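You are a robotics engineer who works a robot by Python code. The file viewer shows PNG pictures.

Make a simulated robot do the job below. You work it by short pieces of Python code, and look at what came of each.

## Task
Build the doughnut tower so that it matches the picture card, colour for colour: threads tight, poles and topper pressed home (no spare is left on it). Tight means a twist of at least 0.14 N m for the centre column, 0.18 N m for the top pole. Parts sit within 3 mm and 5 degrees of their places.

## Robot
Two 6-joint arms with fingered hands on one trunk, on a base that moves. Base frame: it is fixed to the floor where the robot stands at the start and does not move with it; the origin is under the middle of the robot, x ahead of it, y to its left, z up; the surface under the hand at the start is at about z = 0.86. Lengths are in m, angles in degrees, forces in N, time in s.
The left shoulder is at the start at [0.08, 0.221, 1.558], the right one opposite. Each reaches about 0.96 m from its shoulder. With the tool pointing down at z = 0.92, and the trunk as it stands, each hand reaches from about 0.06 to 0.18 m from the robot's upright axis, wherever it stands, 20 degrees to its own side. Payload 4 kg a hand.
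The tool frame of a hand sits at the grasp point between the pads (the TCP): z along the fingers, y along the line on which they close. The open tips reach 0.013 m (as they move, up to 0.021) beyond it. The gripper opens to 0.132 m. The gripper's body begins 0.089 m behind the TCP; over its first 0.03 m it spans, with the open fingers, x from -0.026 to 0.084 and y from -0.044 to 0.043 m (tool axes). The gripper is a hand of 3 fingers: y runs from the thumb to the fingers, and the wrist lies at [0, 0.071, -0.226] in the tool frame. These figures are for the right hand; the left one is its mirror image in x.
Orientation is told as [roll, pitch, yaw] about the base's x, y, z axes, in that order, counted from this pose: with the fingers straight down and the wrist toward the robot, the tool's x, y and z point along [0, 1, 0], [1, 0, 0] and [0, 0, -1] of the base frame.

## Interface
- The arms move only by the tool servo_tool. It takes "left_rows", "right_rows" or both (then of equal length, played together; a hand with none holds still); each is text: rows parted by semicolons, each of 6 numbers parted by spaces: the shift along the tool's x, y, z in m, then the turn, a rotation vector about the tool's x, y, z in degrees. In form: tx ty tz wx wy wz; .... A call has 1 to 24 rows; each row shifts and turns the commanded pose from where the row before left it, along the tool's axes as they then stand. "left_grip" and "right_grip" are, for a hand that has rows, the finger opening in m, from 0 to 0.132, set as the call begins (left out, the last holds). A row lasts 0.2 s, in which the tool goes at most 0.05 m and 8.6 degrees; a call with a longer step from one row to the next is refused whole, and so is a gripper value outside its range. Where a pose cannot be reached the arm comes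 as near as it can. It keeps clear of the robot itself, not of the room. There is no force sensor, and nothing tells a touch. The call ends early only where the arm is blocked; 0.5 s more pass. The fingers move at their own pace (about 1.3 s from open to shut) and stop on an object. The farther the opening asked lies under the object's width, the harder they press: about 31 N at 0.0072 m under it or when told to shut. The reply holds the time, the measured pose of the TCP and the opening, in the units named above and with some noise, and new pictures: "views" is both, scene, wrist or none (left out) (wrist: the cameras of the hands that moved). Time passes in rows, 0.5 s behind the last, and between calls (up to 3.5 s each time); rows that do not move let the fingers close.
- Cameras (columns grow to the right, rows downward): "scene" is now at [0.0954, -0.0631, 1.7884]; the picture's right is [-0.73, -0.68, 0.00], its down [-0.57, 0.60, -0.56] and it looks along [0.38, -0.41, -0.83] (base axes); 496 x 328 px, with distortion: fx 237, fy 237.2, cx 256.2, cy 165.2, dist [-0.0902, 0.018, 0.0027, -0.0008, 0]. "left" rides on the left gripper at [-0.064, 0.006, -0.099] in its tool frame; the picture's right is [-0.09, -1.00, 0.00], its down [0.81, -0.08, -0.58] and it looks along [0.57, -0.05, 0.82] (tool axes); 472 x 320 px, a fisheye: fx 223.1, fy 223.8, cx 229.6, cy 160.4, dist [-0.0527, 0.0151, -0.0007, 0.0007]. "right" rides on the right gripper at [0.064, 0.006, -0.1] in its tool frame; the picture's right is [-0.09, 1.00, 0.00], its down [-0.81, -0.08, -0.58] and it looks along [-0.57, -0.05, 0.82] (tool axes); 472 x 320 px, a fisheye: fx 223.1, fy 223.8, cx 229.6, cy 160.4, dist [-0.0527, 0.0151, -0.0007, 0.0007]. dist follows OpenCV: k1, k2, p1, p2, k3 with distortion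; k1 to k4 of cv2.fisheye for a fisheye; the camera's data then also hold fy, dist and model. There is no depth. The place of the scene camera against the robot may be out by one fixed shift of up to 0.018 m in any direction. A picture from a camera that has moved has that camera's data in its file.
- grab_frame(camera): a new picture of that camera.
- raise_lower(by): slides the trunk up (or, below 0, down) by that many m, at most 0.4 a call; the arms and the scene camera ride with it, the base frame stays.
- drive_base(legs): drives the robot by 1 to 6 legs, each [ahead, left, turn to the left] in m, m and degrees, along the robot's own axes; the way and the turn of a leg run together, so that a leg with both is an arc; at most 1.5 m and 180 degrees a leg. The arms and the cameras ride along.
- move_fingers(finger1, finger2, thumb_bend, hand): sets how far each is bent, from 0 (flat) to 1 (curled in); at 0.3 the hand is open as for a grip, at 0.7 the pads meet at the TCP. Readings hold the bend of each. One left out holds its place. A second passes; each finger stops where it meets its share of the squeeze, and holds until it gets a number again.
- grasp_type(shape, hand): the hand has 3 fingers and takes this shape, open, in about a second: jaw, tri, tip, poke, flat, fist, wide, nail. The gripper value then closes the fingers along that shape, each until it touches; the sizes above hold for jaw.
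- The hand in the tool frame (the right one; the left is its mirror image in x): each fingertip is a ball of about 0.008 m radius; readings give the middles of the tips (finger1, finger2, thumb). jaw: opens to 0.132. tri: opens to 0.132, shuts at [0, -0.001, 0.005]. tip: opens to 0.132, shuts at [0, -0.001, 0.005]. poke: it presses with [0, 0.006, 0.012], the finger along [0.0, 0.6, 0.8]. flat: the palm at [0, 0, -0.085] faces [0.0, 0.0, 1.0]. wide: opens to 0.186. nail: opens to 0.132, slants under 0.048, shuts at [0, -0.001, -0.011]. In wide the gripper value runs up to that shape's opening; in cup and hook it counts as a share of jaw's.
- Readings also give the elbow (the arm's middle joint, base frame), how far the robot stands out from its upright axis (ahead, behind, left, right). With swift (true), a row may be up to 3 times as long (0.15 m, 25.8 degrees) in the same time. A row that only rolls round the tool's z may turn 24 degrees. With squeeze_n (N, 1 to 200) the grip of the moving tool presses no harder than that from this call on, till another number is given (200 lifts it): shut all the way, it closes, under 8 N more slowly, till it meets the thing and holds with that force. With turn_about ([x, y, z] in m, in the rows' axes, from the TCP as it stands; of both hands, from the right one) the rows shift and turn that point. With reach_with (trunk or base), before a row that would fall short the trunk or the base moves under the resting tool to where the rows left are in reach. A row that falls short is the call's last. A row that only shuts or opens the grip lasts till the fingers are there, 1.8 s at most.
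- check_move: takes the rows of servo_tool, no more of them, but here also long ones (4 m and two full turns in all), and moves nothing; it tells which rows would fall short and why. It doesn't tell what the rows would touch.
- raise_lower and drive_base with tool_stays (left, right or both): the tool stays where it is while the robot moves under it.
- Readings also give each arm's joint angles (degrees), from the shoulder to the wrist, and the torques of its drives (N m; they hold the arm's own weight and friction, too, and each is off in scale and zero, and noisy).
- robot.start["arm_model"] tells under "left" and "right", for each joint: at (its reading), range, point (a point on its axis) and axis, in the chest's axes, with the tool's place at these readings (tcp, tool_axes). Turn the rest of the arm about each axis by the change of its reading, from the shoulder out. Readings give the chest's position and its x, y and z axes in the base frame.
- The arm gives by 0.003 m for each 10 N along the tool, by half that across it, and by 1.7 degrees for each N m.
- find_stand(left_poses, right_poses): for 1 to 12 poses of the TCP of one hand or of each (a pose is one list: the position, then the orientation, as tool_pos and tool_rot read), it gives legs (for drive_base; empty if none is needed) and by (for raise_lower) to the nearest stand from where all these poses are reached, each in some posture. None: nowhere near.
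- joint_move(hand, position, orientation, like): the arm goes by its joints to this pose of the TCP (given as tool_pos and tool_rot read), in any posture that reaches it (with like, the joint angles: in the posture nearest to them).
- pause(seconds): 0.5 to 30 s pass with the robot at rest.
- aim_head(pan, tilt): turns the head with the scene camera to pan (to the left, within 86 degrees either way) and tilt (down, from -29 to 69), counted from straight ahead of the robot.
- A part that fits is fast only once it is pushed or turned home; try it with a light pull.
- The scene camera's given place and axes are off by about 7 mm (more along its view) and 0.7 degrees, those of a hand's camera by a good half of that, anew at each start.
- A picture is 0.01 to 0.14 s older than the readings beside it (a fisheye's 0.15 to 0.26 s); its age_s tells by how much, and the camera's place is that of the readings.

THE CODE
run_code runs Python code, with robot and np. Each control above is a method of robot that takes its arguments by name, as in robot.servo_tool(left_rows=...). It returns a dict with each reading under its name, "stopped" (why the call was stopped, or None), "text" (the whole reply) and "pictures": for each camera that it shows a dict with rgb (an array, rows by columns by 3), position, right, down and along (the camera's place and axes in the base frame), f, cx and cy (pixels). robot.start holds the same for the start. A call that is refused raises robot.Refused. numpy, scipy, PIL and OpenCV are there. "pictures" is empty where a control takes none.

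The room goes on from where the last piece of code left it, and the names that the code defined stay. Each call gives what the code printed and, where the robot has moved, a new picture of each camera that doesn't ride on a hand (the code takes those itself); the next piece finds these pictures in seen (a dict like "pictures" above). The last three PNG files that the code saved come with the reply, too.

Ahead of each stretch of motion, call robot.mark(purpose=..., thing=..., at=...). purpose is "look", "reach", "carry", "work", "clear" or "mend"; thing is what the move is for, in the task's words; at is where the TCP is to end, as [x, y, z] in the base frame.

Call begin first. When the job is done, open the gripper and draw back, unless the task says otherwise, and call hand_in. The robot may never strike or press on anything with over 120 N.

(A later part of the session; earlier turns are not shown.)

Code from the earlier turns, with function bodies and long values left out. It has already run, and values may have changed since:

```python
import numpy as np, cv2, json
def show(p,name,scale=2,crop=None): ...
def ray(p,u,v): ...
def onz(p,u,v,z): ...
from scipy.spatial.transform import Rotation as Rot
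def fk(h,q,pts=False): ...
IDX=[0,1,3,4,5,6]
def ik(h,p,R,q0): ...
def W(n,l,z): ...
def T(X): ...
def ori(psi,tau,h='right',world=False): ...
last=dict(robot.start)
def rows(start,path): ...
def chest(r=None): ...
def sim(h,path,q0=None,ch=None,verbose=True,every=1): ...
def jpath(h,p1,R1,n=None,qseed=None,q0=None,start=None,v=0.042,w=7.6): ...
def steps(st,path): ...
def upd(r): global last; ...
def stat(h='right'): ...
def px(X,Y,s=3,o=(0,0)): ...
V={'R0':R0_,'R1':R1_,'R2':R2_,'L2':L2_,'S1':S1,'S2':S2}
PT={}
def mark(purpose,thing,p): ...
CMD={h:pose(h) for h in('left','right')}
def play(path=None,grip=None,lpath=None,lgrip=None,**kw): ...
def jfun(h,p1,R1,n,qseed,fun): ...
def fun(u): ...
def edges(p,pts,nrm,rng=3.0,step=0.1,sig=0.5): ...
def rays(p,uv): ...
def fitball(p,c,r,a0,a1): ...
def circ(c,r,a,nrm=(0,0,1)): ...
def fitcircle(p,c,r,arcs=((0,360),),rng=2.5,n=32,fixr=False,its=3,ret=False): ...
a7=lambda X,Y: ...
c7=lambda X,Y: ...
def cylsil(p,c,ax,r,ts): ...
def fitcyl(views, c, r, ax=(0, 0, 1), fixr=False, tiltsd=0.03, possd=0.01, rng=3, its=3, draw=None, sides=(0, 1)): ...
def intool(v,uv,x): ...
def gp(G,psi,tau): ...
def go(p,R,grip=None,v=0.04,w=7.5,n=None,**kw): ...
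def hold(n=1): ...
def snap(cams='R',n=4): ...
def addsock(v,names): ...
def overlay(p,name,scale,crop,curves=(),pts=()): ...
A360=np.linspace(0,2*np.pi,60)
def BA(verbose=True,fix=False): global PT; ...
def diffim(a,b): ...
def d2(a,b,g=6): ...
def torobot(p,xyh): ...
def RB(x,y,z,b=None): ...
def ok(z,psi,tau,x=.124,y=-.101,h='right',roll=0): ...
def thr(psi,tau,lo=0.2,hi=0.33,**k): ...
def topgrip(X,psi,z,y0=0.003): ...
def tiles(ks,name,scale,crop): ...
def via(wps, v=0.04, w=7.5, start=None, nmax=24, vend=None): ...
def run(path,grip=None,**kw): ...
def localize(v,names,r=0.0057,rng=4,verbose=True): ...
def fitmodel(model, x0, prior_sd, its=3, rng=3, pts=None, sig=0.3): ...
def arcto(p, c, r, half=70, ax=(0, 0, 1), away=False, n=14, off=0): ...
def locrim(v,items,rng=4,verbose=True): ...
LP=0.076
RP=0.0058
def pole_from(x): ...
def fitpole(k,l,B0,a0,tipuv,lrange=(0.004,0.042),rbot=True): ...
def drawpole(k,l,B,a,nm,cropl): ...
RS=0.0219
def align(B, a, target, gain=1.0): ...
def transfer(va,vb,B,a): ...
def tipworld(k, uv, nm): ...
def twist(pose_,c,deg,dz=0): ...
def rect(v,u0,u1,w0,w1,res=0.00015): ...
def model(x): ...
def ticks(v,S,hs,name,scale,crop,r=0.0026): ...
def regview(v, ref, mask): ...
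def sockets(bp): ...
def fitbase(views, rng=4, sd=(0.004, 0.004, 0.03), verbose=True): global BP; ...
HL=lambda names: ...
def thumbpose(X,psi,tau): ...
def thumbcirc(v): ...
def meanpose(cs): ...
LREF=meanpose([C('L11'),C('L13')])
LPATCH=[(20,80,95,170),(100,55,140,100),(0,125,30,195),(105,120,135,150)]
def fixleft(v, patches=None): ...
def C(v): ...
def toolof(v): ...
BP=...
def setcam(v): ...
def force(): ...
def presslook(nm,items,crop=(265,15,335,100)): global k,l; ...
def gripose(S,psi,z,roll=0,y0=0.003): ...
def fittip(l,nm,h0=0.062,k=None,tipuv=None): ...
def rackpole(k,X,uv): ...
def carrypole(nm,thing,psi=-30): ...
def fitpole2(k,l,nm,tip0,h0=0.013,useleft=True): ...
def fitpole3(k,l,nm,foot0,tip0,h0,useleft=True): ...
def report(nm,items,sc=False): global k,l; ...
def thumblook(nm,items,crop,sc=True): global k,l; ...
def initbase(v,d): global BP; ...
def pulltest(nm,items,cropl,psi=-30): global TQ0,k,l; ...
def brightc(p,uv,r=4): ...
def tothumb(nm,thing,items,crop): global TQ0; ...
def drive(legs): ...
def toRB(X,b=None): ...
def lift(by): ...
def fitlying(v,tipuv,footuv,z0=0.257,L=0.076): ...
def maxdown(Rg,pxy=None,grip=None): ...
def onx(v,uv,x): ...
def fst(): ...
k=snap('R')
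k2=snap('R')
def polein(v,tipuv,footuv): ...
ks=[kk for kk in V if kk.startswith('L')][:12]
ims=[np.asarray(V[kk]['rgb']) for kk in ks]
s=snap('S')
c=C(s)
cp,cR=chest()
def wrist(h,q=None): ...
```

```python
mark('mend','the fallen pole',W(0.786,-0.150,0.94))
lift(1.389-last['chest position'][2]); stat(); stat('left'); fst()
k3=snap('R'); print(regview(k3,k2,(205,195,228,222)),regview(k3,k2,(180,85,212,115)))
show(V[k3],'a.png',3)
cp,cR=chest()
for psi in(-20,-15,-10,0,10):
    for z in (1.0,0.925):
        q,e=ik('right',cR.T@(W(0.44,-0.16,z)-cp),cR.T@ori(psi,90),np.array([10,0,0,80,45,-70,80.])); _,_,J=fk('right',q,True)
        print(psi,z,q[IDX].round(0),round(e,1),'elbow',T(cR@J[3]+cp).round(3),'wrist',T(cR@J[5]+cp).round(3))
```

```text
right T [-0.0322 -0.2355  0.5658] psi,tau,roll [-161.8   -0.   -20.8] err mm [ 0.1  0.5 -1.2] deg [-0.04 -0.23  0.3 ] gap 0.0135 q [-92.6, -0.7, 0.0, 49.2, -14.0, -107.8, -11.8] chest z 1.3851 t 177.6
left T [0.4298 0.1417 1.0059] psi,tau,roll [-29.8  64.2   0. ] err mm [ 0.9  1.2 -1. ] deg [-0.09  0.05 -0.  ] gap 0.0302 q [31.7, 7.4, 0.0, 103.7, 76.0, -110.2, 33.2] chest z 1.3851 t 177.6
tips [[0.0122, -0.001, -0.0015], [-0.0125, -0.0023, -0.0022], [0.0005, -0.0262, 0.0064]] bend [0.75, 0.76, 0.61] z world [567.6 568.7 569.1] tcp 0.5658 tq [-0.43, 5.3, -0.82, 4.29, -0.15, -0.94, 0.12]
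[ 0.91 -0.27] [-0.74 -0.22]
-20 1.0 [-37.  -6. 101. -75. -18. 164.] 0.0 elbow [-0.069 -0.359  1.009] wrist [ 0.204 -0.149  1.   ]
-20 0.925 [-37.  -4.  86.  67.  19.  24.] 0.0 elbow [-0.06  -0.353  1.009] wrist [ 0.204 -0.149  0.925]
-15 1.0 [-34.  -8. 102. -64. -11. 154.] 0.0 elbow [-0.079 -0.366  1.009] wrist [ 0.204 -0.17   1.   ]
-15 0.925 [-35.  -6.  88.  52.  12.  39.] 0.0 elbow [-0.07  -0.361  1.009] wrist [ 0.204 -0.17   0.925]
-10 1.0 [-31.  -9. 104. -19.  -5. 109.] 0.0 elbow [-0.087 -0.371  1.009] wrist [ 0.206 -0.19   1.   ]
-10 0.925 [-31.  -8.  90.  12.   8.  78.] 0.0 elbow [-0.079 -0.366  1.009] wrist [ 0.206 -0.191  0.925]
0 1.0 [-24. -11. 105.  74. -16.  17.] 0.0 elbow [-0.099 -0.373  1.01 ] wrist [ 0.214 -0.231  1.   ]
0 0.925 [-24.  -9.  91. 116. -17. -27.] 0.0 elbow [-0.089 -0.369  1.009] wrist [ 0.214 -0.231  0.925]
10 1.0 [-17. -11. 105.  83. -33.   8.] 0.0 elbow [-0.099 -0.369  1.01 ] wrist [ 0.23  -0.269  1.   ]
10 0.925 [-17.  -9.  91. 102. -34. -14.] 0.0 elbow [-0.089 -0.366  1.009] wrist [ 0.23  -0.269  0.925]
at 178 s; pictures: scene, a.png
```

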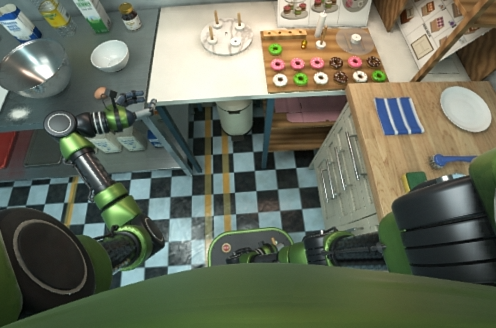

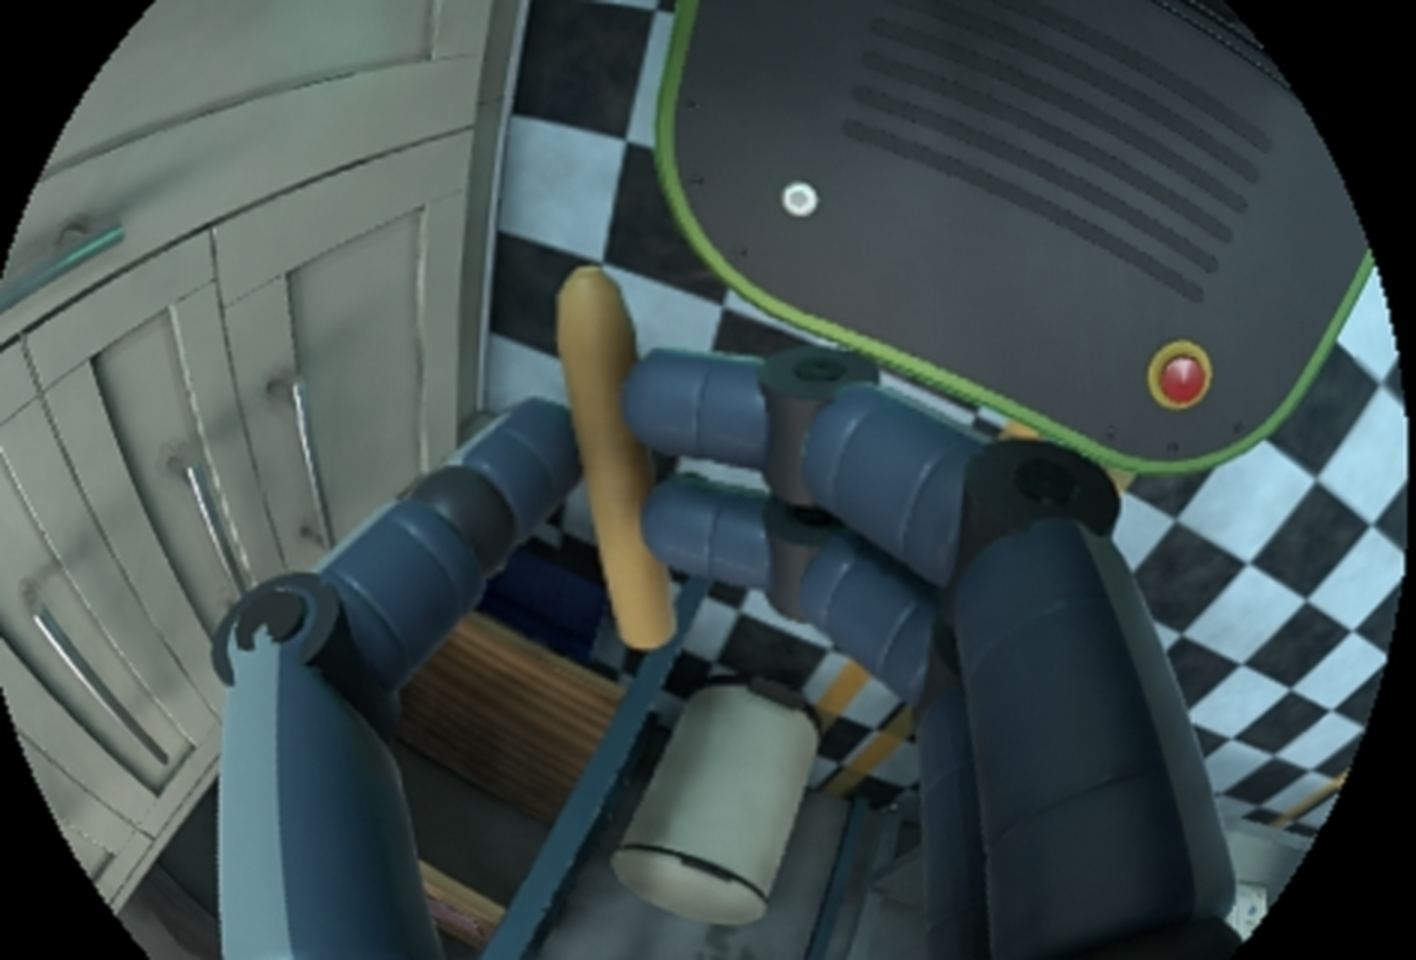

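```python
polein(k3,px(678,320,8,(110,50)),px(850,1285,8,(110,50)))
path=jpath('right',W(0.425,-0.163,0.985),ori(2,90),qseed=np.array([-23,-11,0,105,76,-19,15.]),v=0.035,w=7)
print(len(path)); 
for p,R in path[::3]+path[-1:]: print(T(p).round(3),T(R[:,0]).round(2),T(R[:,2]).round(2))
qs=sim('right',path,every=4)
for i in range(0,len(path),24):
    pass
print(robot.check_move(right_rows=rows(CMD['right'],path[::2]+path[-1:]))['text'])
```

```text
R101 foot in tool [-46.4 -13.2   5.8] slopes [-0.002  0.014] [0.73, 0.17, 0.1]
39
[-0.035 -0.23   0.565] [-0.96 -0.28  0.01] [ 0.08 -0.31 -0.95]
[-0.046 -0.204  0.557] [-0.98 -0.17  0.05] [-0.01 -0.21 -0.98]
[-0.054 -0.165  0.554] [-0.99 -0.03  0.1 ] [-0.1  -0.04 -0.99]
[-0.053 -0.113  0.561] [-0.98  0.14  0.17] [-0.15  0.17 -0.97]
[-0.034 -0.053  0.581] [-0.91  0.31  0.27] [-0.13  0.4  -0.91]
[0.006 0.005 0.618] [-0.8   0.45  0.38] [-0.03  0.62 -0.79]
[0.068 0.047 0.67 ] [-0.65  0.55  0.52] [ 0.15  0.76 -0.63]
[0.145 0.066 0.731] [-0.48  0.58  0.65] [ 0.37  0.81 -0.45]
[0.225 0.055 0.795] [-0.32  0.54  0.78] [ 0.59  0.75 -0.29]
[0.297 0.019 0.855] [-0.18  0.45  0.88] [ 0.77  0.62 -0.16]
[ 0.354 -0.032  0.906] [-0.08  0.32  0.95] [ 0.9   0.44 -0.07]
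[ 0.393 -0.088  0.946] [-0.03  0.18  0.98] [ 0.97  0.26 -0.02]
[ 0.416 -0.137  0.973] [-0.    0.06  1.  ] [ 0.99  0.11 -0.  ]
[ 0.425 -0.163  0.985] [0. 0. 1.] [ 1.    0.03 -0.  ]
0 [ -91.   -1.   49.  -13. -106.  -12.] err 0.0 elbow [-0.069 -0.327  1.01 ] wrist [-0.073 -0.095  0.755]
4 [ -86.   -2.   53.   -6. -100.  -11.] err 0.0 elbow [-0.067 -0.332  1.01 ] wrist [-0.05  -0.088  0.767]
8 [-79.  -3.  59.   4. -92.  -9.] err 0.0 elbow [-0.065 -0.34   1.009] wrist [-0.018 -0.083  0.785]
12 [-72.  -4.  65.  15. -82.  -7.] err 0.0 elbow [-0.065 -0.349  1.009] wrist [ 0.022 -0.083  0.809]
16 [-63.  -6.  72.  27. -71.  -5.] err 0.0 elbow [-0.068 -0.359  1.009] wrist [ 0.065 -0.093  0.837]
20 [-54.  -7.  80.  40. -59.  -2.] err 0.0 elbow [-0.075 -0.368  1.009] wrist [ 0.108 -0.113  0.868]
24 [-45.  -9.  87.  53. -48.   0.] err 0.0 elbow [-0.083 -0.375  1.009] wrist [ 0.144 -0.141  0.9  ]
28 [-37. -11.  93.  64. -37.   2.] err 0.0 elbow [-0.093 -0.378  1.01 ] wrist [ 0.172 -0.174  0.93 ]
32 [-30. -12.  99.  74. -28.   4.] err 0.0 elbow [-0.102 -0.38   1.011] wrist [ 0.19  -0.206  0.957]
36 [-25. -13. 103.  82. -21.   5.] err 0.0 elbow [-0.11  -0.379  1.011] wrist [ 0.199 -0.232  0.978]
38 [-23. -13. 105.  84. -19.   6.] err 0.0 elbow [-0.113 -0.379  1.012] wrist [ 0.202 -0.242  0.985]
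every row is in reach
right fingertips at the last pose, as now bent (base frame): [[0.366, -0.262, 1.001], [0.367, -0.261, 0.977], [0.38, -0.239, 0.989]]
at 178 s; pictures: scene
```

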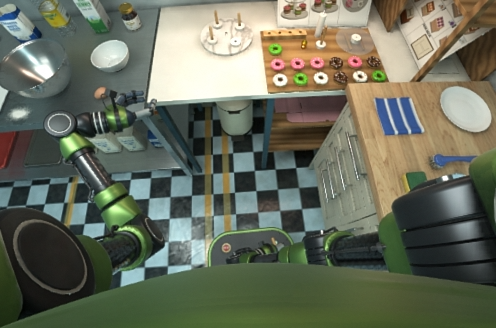

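```python
tiles(['R97','R98','R99',k3],'a.png',6,(175,80,245,225))
tiles(['R98','R99',k3],'b.png',16,(198,190,232,222))
```

```text
at 178 s; pictures: a.png, b.png
```

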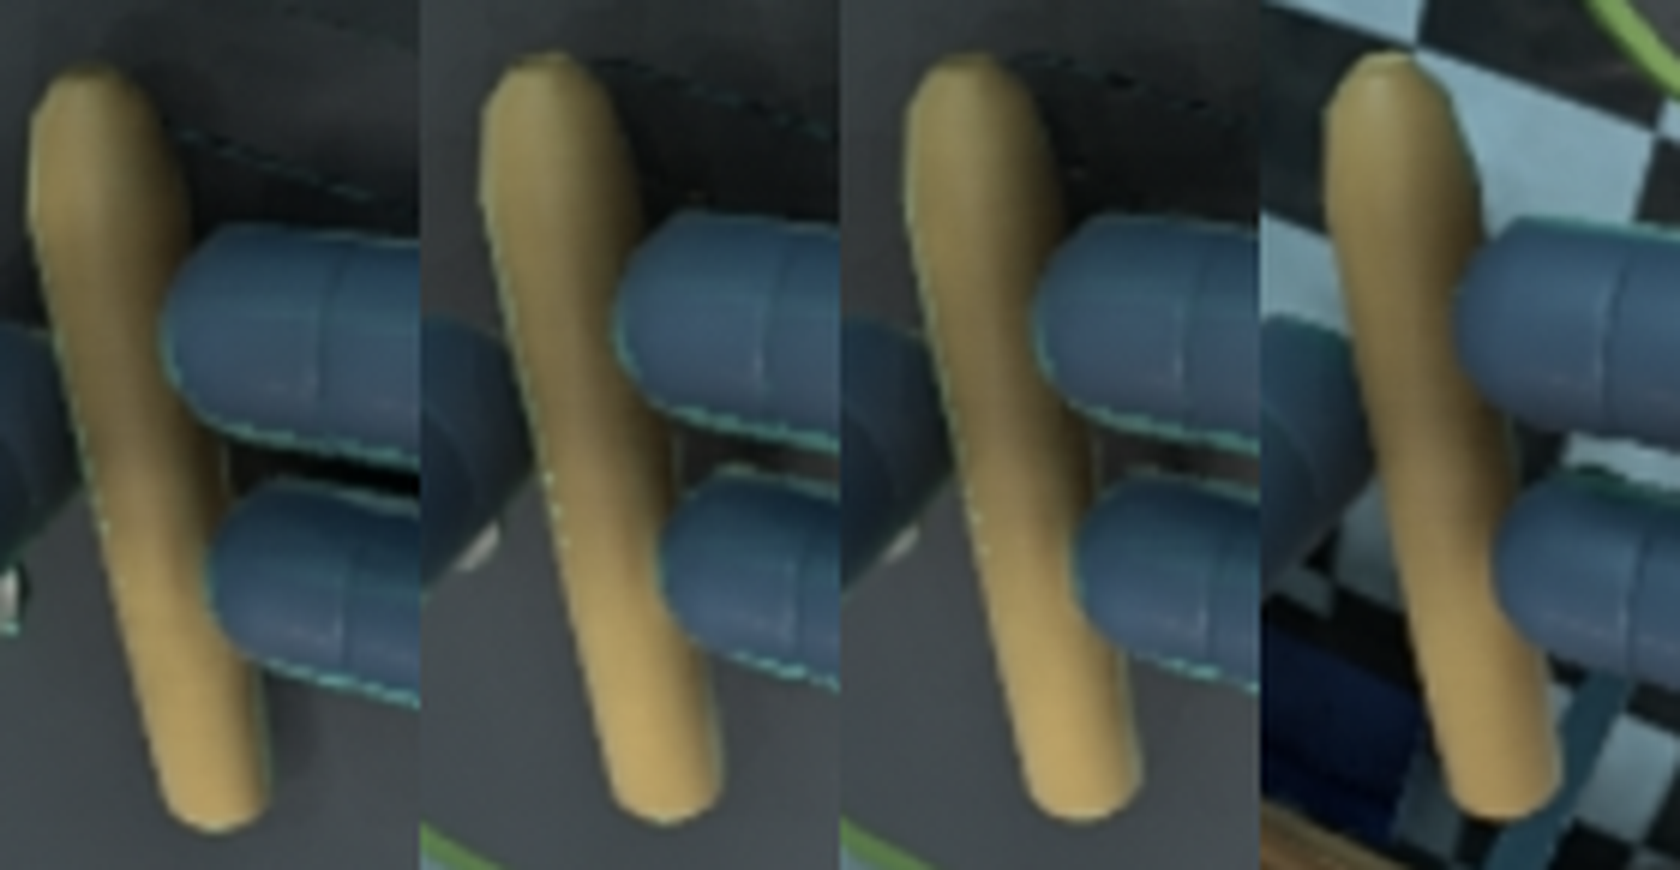

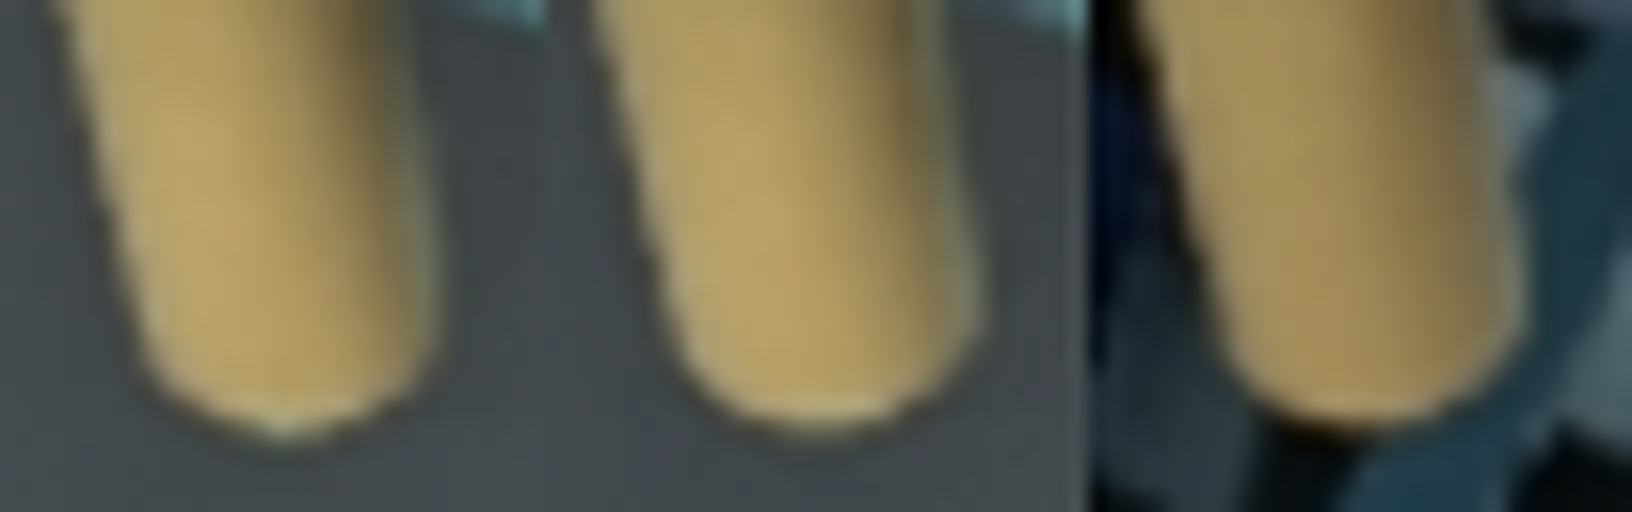

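```python
p0=CMD['right'][0]; p1=path[-1][0]; n=len(path)
us=np.arange(1,n+1)/n; us=0.45*us+0.55*(3*us**2-2*us**3)
path2=[(0.55*p+0.45*(p0+(p1-p0)*u),R) for (p,R),u in zip(path,us)]
print(steps(CMD['right'],path2)); qs=sim('right',path2,every=6)
t=robot.check_move(right_rows=rows(CMD['right'],path2[::2]+path2[-1:]))['text']; print(t[:200])
if t.startswith('every'):
    run(path2); stat(); fst()
    k=snap('R'); show(V[k],'a.png',3); print(k)
```

```text
(np.float64(0.027873518887402495), np.float64(6.942645012810955))
0 [ -90.   -2.   51.  -14. -107.  -13.] err 0.0 elbow [-0.068 -0.333  1.01 ] wrist [-0.068 -0.098  0.759]
6 [ -74.   -9.   69.   -8. -102.  -18.] err 0.0 elbow [-0.074 -0.38   1.009] wrist [ 0.001 -0.113  0.805]
12 [-53. -14.  83.   8. -93. -22.] err 0.0 elbow [-0.1   -0.402  1.012] wrist [ 0.083 -0.156  0.857]
18 [-35. -16.  92.  31. -83. -20.] err 0.0 elbow [-0.124 -0.398  1.015] wrist [ 0.141 -0.213  0.897]
24 [-25. -17.  98.  55. -66. -11.] err 0.0 elbow [-0.133 -0.389  1.015] wrist [ 0.168 -0.25   0.924]
30 [-22. -16. 101.  73. -43.  -2.] err 0.0 elbow [-0.129 -0.385  1.014] wrist [ 0.183 -0.254  0.951]
36 [-23. -14. 104.  83. -23.   4.] err 0.0 elbow [-0.117 -0.38   1.012] wrist [ 0.198 -0.245  0.978]
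38 [-23. -13. 105.  84. -19.   6.] err 0.0 elbow [-0.113 -0.379  1.012] wrist [ 0.202 -0.242  0.985]
every row is in reach
right fingertips at the last pose, as now bent (base frame): [[0.367, -0.262, 1.001], [0.367, -0.261, 0.977], [0.38, -0.239, 0.989]]
right T [ 0.4221 -0.1626  0.9886] psi,tau,roll [ 2.2 90.4 -0.2] err mm [-2.9  0.4  3.6] deg [ 0.21 -0.39  0.2 ] gap 0.0133 q [-23.9, -14.0, 0.0, 106.2, 84.7, -18.0, 5.6] chest z 1.3852 t 186.6
tips [[0.0125, -0.0022, -0.0017], [-0.0125, -0.0023, -0.0022], [0.0005, -0.0262, 0.0064]] bend [0.76, 0.76, 0.61] z world [1001.1  976.1  989.2] tcp 0.9886 tq [-0.5, 5.89, -0.74, 6.88, 0.29, 0.09, -0.1]
R102
at 187 s; pictures: scene, a.png
```

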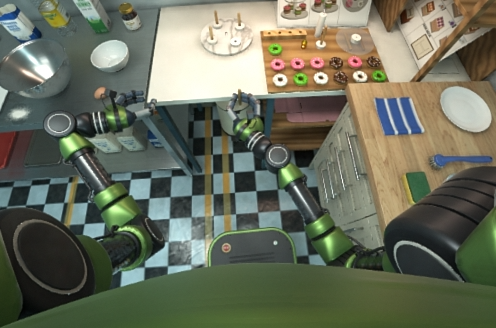

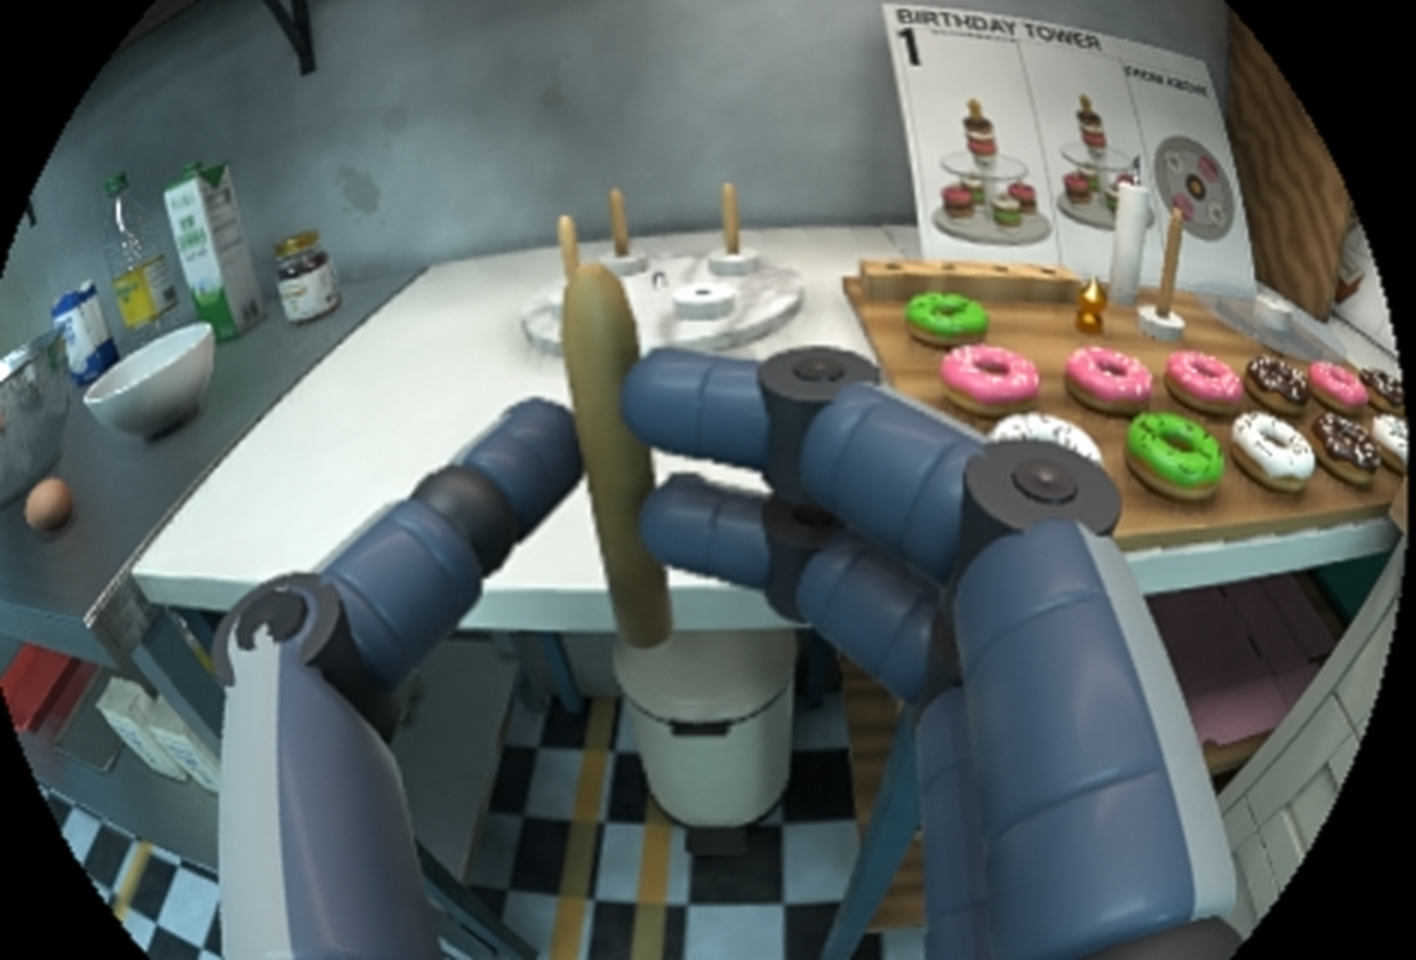

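```python
r=drive([[0.35,0,0]]); stat(); stat('left'); fst()
k,l,s=snap('RLS'); show(V[k],'a.png',3); show(V[l],'b.png',3); print(k,l,s)
print(LPATCH, HL, BP)
```

```text
base [  0.1564  -0.1834 -14.    ] [ 0.1973 -0.1384  0.    ]
right T [ 0.7643 -0.1602  0.989 ] psi,tau,roll [ 2.2 90.4 -0.2] err mm [-3.  -0.7  4. ] deg [ 0.22 -0.39 -0.1 ] gap 0.0133 q [-23.9, -14.0, 0.0, 106.3, 84.7, -18.0, 5.6] chest z 1.3849 t 189.8
left T [0.7711 0.1417 1.0079] psi,tau,roll [-29.8  64.2   0.2] err mm [ 1.5 -2.4  1. ] deg [ 0.09 -0.05 -0.3 ] gap 0.0302 q [31.7, 7.4, 0.0, 103.9, 76.1, -110.3, 33.3] chest z 1.3849 t 189.8
tips [[0.0125, -0.0022, -0.0017], [-0.0125, -0.0023, -0.0022], [0.0005, -0.0262, 0.0064]] bend [0.76, 0.76, 0.61] z world [1001.5  976.5  989.6] tcp 0.989 tq [-0.38, 5.7, -0.64, 6.98, 0.26, 0.02, -0.03]
R103 L103 S103
[(20, 80, 95, 170), (100, 55, 140, 100), (0, 125, 30, 195), (105, 120, 135, 150)] <function <lambda> at 0x7fe0be046340> [-0.0148 -0.015  -0.1067]
at 190 s; pictures: scene, a.png, b.png
```

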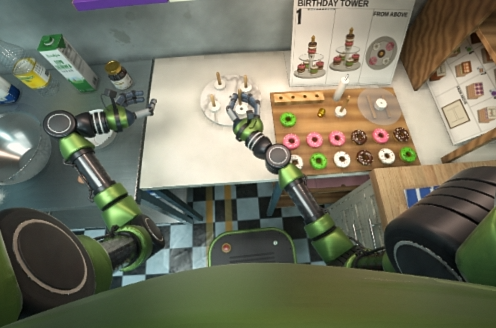

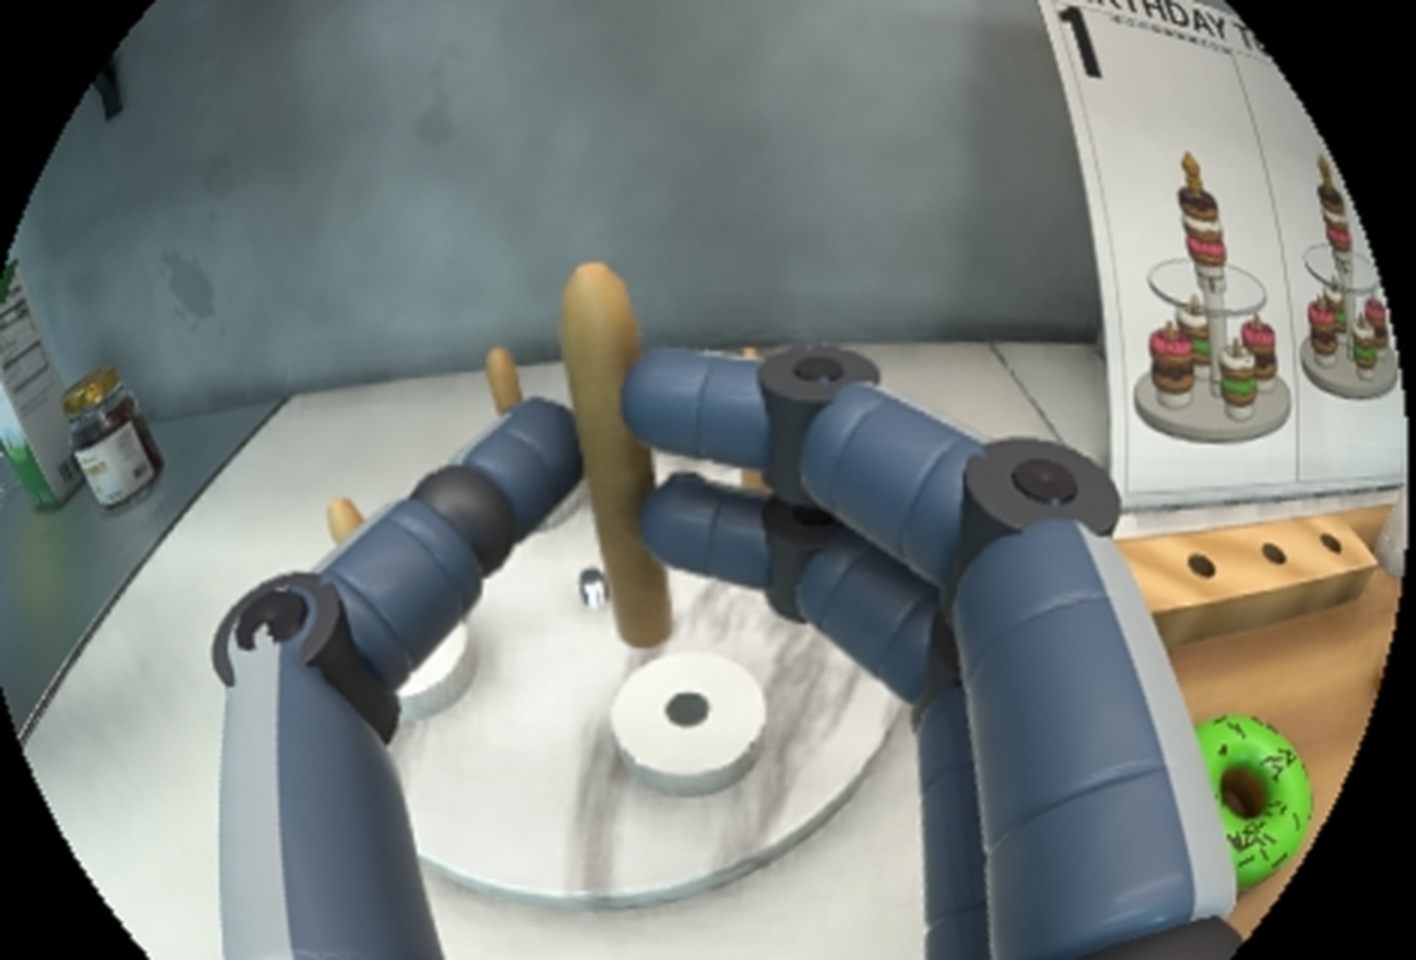

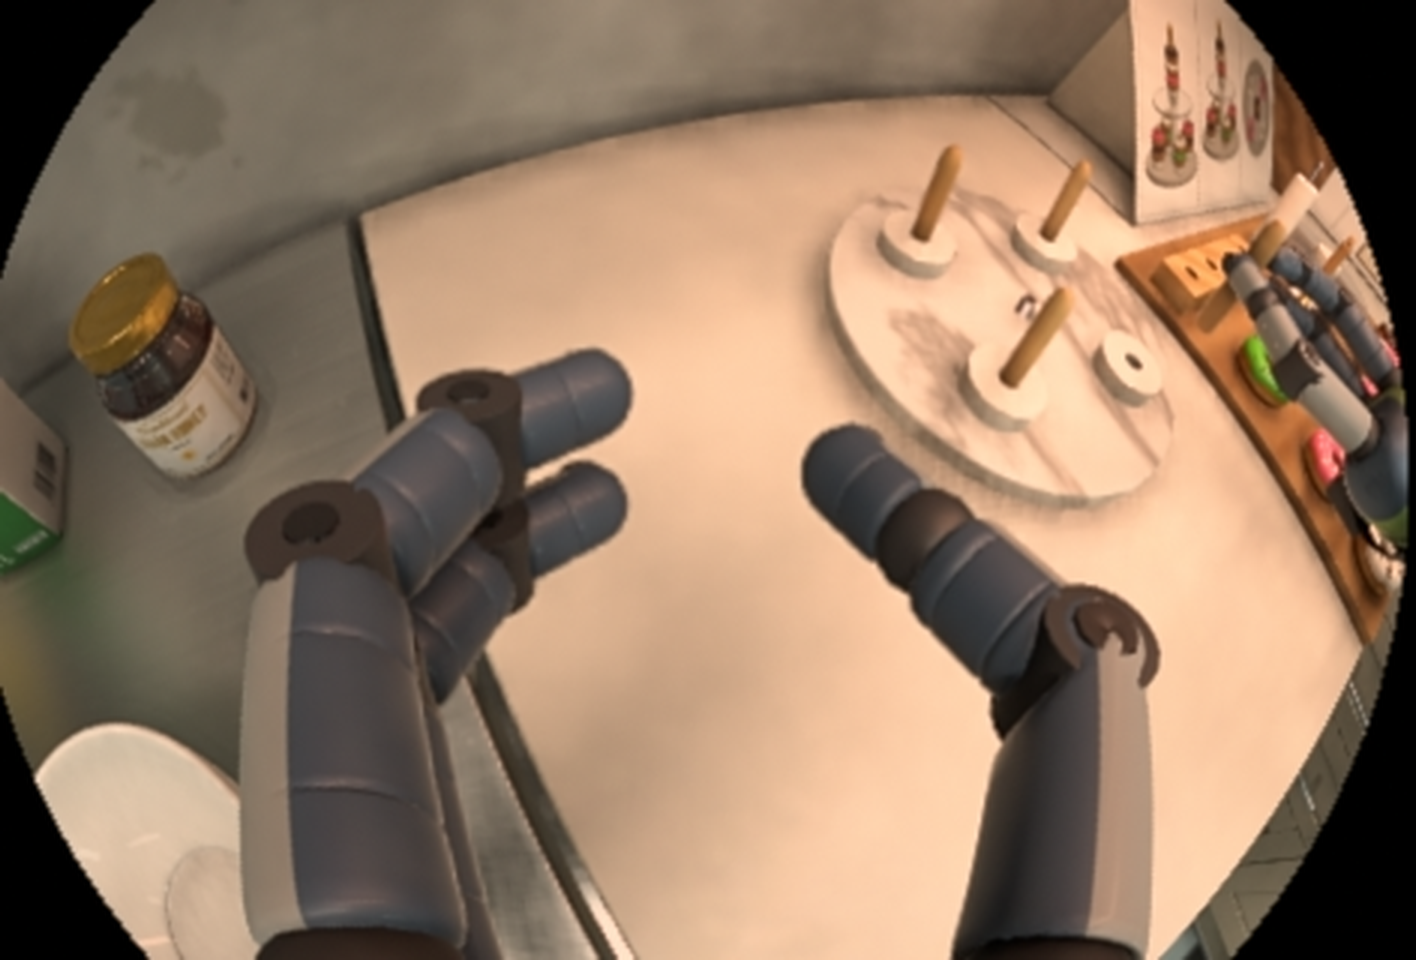

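```python
PTold={kk:np.array(v) for kk,v in PT.items()}; BPold=BP.copy()
overlay(C(k),'a.png',8,(180,180,290,280),[circ(PT['NR'],RS,A360),circ(PT['NR'],0.006,A360)])
overlay(C(l),'b.png',8,(270,40,430,170),[circ(PT[n_],RS,A360) for n_ in('FL','FR','NL','NR')]+[circ(PT['NR'],0.006,A360)])
print(T(onz(C(k),*px(686,709,3),0.889)),T(onz(C(l),*px(1132,359,3),0.889)),T(PT['NR']))
```

```text
[ 0.787  -0.1499  0.889 ] [ 0.788  -0.1526  0.889 ] [ 0.7862 -0.1503  0.889 ]
at 190 s; pictures: a.png, b.png
```

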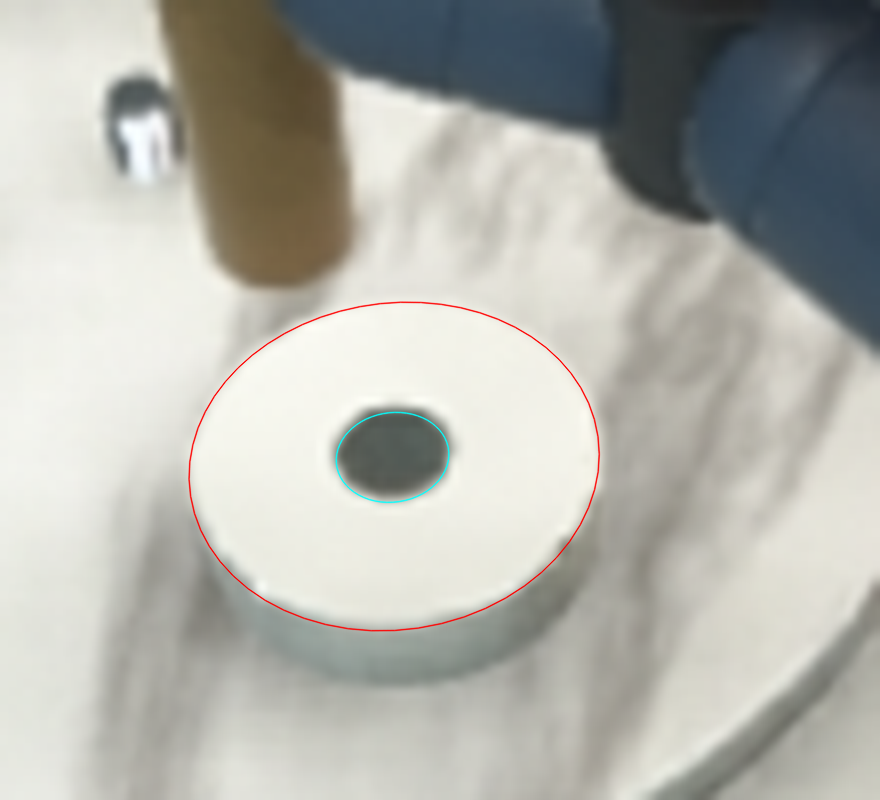

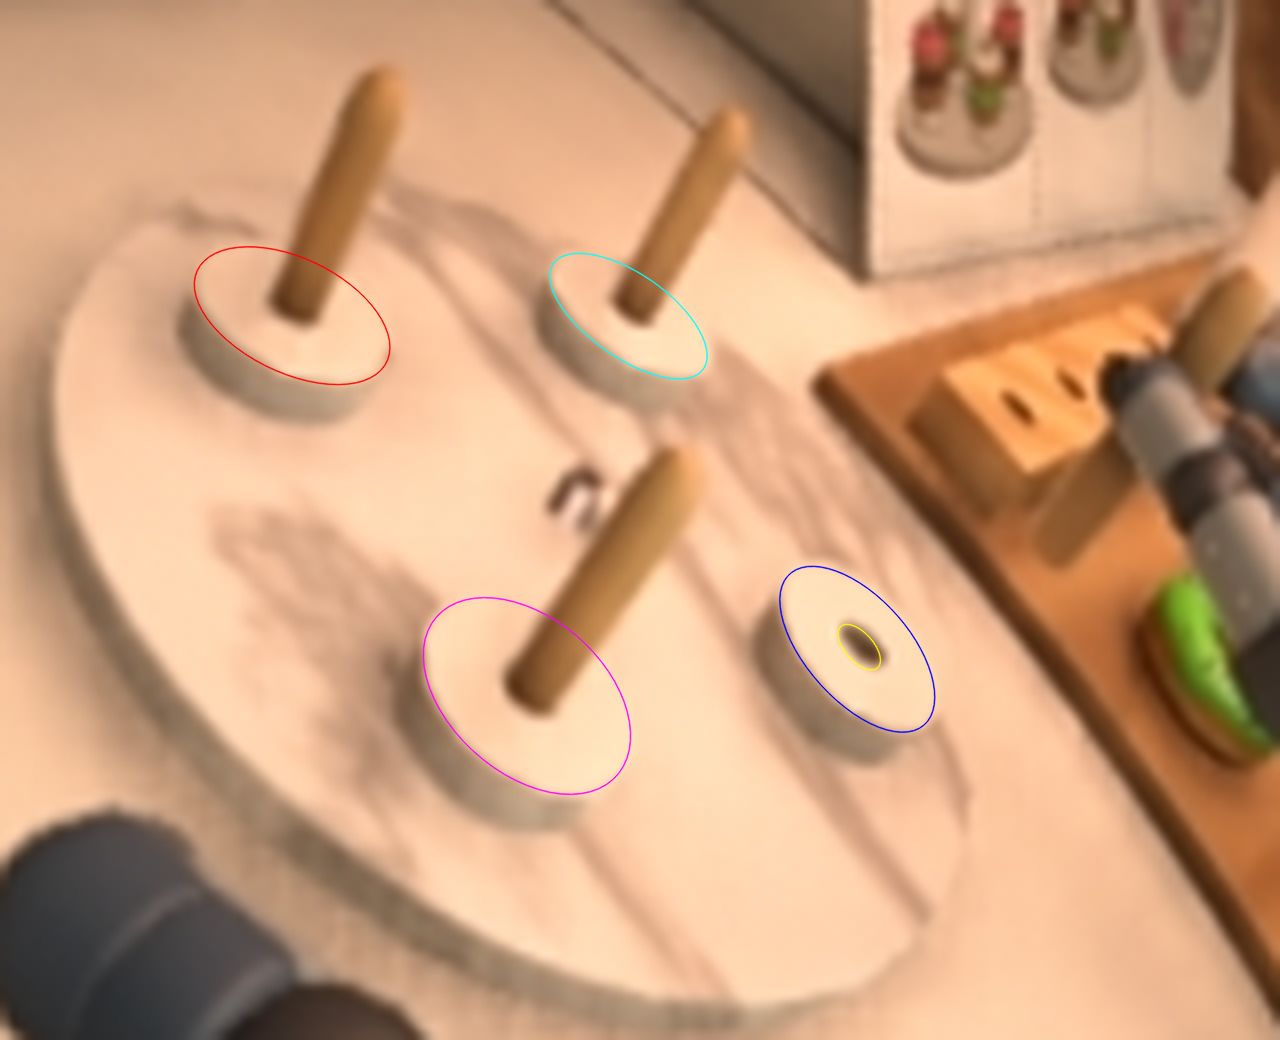

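```python
print(LREF.keys(), T(LREF['position']), T(C(l)['position']))
locrim(l,[('FL',RS,80,180),('FR',RS,70,170),('NL',RS,60,170),('NR',RS,60,160),('NR',0.0054,0,360)])
LREF=dict(C(l)); LREF['rgb']=V[l]['rgb']; print(T(LREF['position']))
NRI=[('NR',RS,120,240),('NR',0.0059,0,360)]
locrim(k,NRI)
def polein2(k,l,tipuv,footuv,tl=np.linspace(0.003,0.022,6),useleft=True,x0=None):
    c=C(k); pt,Rt=toolof(k); cl=C(l)
    def geo(x):
        a=np.array([1,x[3],x[4]]); a/=np.linalg.norm(a); return pt+Rt@x[:3],Rt@a
    def model(x):
        B,a=geo(x); s1=cylsil(c,B,a,0.0059+x[5],np.r_[np.linspace(0.002,0.014,6),np.linspace(0.062,0.064,2)])
        o=[(c,X) for X in s1]+[(c,arcto(c,B,0.0057,60,a))]
        if useleft: o+=[(cl,X) for X in cylsil(cl,B+[x[6],x[7],x[8]],a,0.0059+x[5],np.r_[tl,0.058,0.061,0.064])]
        return o
    pts=lambda x:[(c,geo(x)[0]+0.076*geo(x)[1],np.array(tipuv),0.4)]
    x,res,E=fitmodel(model,np.r_[-0.046,-0.0132,0.0056,0,0,-0.0001,0,0,0] if x0 is None else x0,[.004,.004,.004,.05,.03,.0002,.0008,.0008,.0008],pts=pts,rng=2)
    B,a=geo(x); print(k,'foot in tool',(x[:3]*1000).round(1),'slopes',x[3:5].round(3),res,'left off',(x[6:]*1000).round(1))
    print(' foot-NR',(T(B-PT['NR'])*1000).round(1),'tilt',np.degrees(T(a)[:2]).round(1)); return x,B,a
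xP,B,a=polein2(k,l,px(592,269,3),None)
overlay(C(k),'a.png',6,(160,70,290,270),cylsil(C(k),B,a,RP,np.linspace(0,.064,10))+[circ(PT['NR'],0.006,A360),circ(B,RP,A360,a),(B+LP*a)[None],circ(PT['NR'],RS,A360)])
overlay(C(l),'b.png',12,(360,60,445,140),cylsil(C(l),B,a,RP,np.linspace(0,.064,10))+[circ(PT['NR'],0.006,A360),circ(B,RP,A360,a),(B+LP*a)[None],circ(PT['NR'],RS,A360)])
```

```text
dict_keys(['position', 'right', 'down', 'along', 'f', 'cx', 'cy', 'fy', 'dist', 'model', 'age_s', 'rgb']) [0.7224 0.176  1.108 ] [0.7249 0.1796 1.1063]
L103 view corr mm [ 0.8 -1.1 -0.5] [-0.04 -0.06  0.11] [0.16, 0.15, 0.23, 0.17, 0.28]
[0.7257 0.1785 1.1058]
R103 view corr mm [ 0.1  0.3 -0.8] [-0.02 -0.   -0.  ] [0.23, 0.21]
R103 foot in tool [-46.  -13.7   5.8] slopes [ 0.018 -0.002] [0.2, 0.85, 0.14, 0.21, 1.05] left off [-0.9  0.2 -0. ]
 foot-NR [-15.9   3.1  52.3] tilt [-0.4 -1.3]
at 190 s; pictures: a.png, b.png
```

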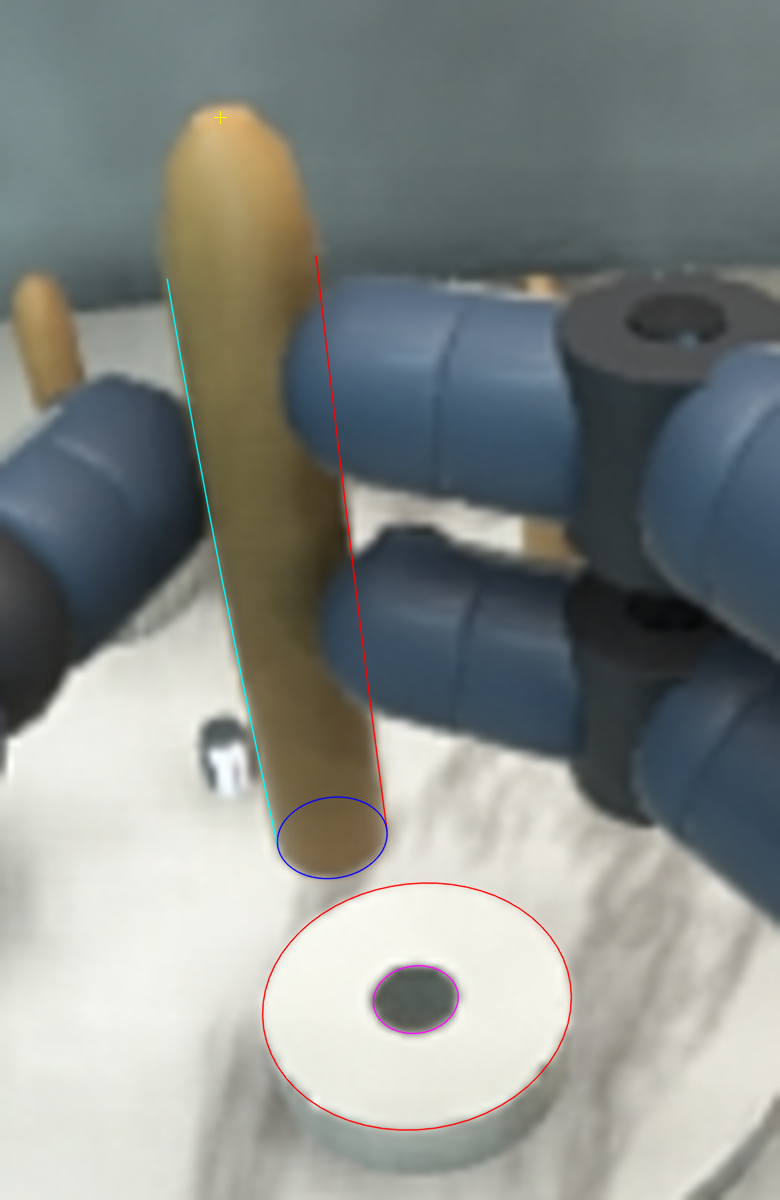

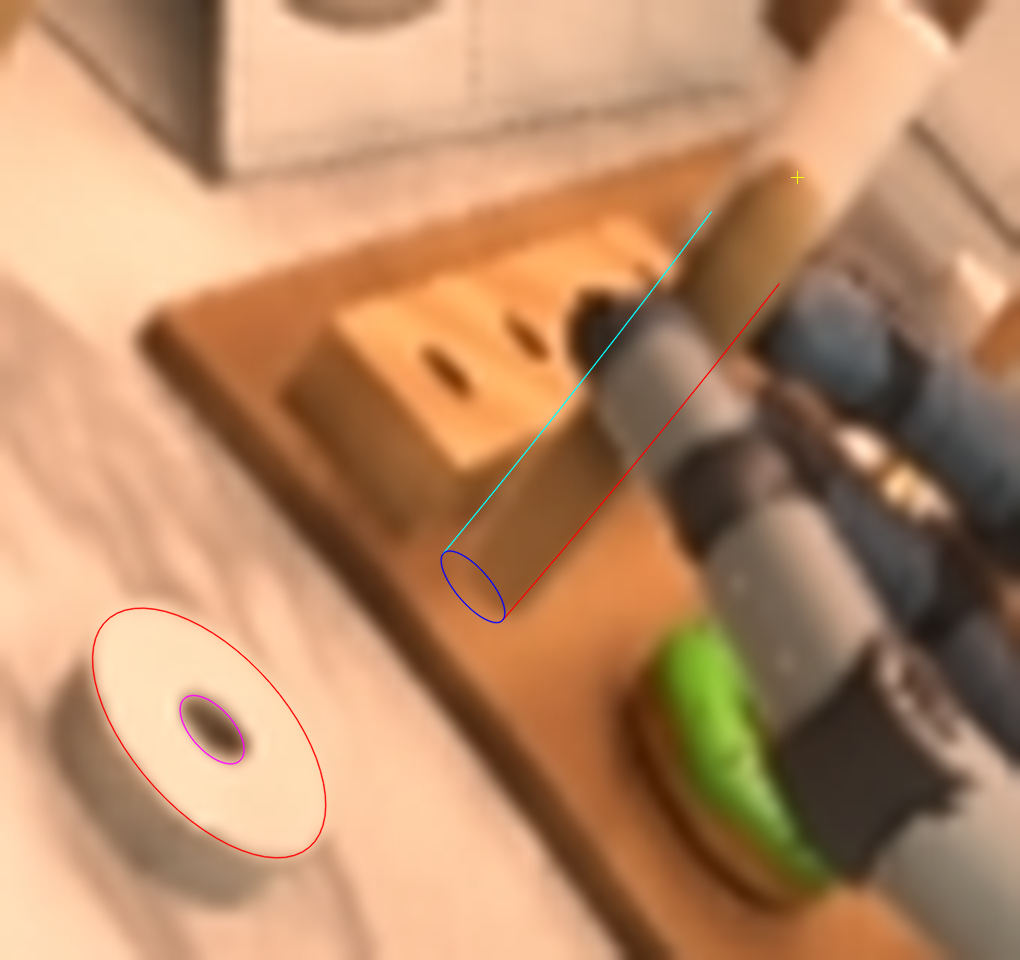

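```python
def moveheld(B,a,Bt):
    # commanded pose that takes the held thing's point B (axis a) to Bt, upright
    p,R=CMD['right']; ax=np.cross(a,[0,0,1]); Q=Rot.from_rotvec(ax/np.linalg.norm(ax)*np.arcsin(np.linalg.norm(ax))).as_matrix() if np.linalg.norm(ax)>1e-6 else np.eye(3)
    pt=toolof(k)[0]; return p+(Bt+Q@(pt-B))-pt,Q@R
mark('mend','the fallen pole',PT['NR']+[0,-0.013,0.036])
pg,Rg=moveheld(B,a,PT['NR']+[0,0,0.004])
path=via([(pg+[0,0,0.022],Rg),(pg,Rg)],v=0.016); sim('right',path,every=3)
play(path); stat()
k,l=snap('RL'); fixleft(l); locrim(k,[('NR',RS,110,250)])
xP,B,a=polein2(k,l,px(592,269,3),None,x0=xP*[1,1,1,1,1,1,0,0,0])
def drawP(k,l,B,a):
    overlay(C(k),'a.png',8,(165,130,275,260),cylsil(C(k),B,a,RP,np.linspace(0,.064,10))+[circ(PT['NR'],0.006,A360),circ(B,RP,A360,a),(B+LP*a)[None],circ(PT['NR'],RS,A360)])
    overlay(C(l),'b.png',14,(355,80,425,145),cylsil(C(l),B,a,RP,np.linspace(0,.064,10))+[circ(PT['NR'],0.006,A360),circ(B,RP,A360,a),(B+LP*a)[None],circ(PT['NR'],RS,A360)])
drawP(k,l,B,a)
```

```text
0 [-23. -12. 103.  85. -19.   5.] err 0.0 elbow [ 0.235 -0.375  1.011] wrist [ 0.549 -0.24   0.981]
3 [-22. -10.  96.  98. -20.  -9.] err 0.0 elbow [ 0.248 -0.369  1.009] wrist [ 0.561 -0.241  0.948]
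4 [-22. -10.  95. 101. -20. -13.] err 0.0 elbow [ 0.249 -0.369  1.009] wrist [ 0.561 -0.241  0.94 ]
right T [ 0.7799 -0.1627  0.9413] psi,tau,roll [ 2.2 90.3  0.8] err mm [-3.6 -1.1  4.3] deg [ 0.51 -0.74 -0.09] gap 0.0133 q [-22.3, -11.0, 0.0, 96.0, 102.9, -20.1, -14.7] chest z 1.3847 t 191.2
R104 view corr mm [ 0.5 -0.2  0.4] [ 0.01  0.01 -0.01] [0.69]
R104 foot in tool [-46.  -13.6   5.2] slopes [0.017 0.007] [0.16, 0.21, 1.07, 0.16, 0.4] left off [-1.9 -0.  -0. ]
 foot-NR [-0.4  0.2  5. ] tilt [ 0.2 -0.1]
at 191 s; pictures: scene, a.png, b.png
```

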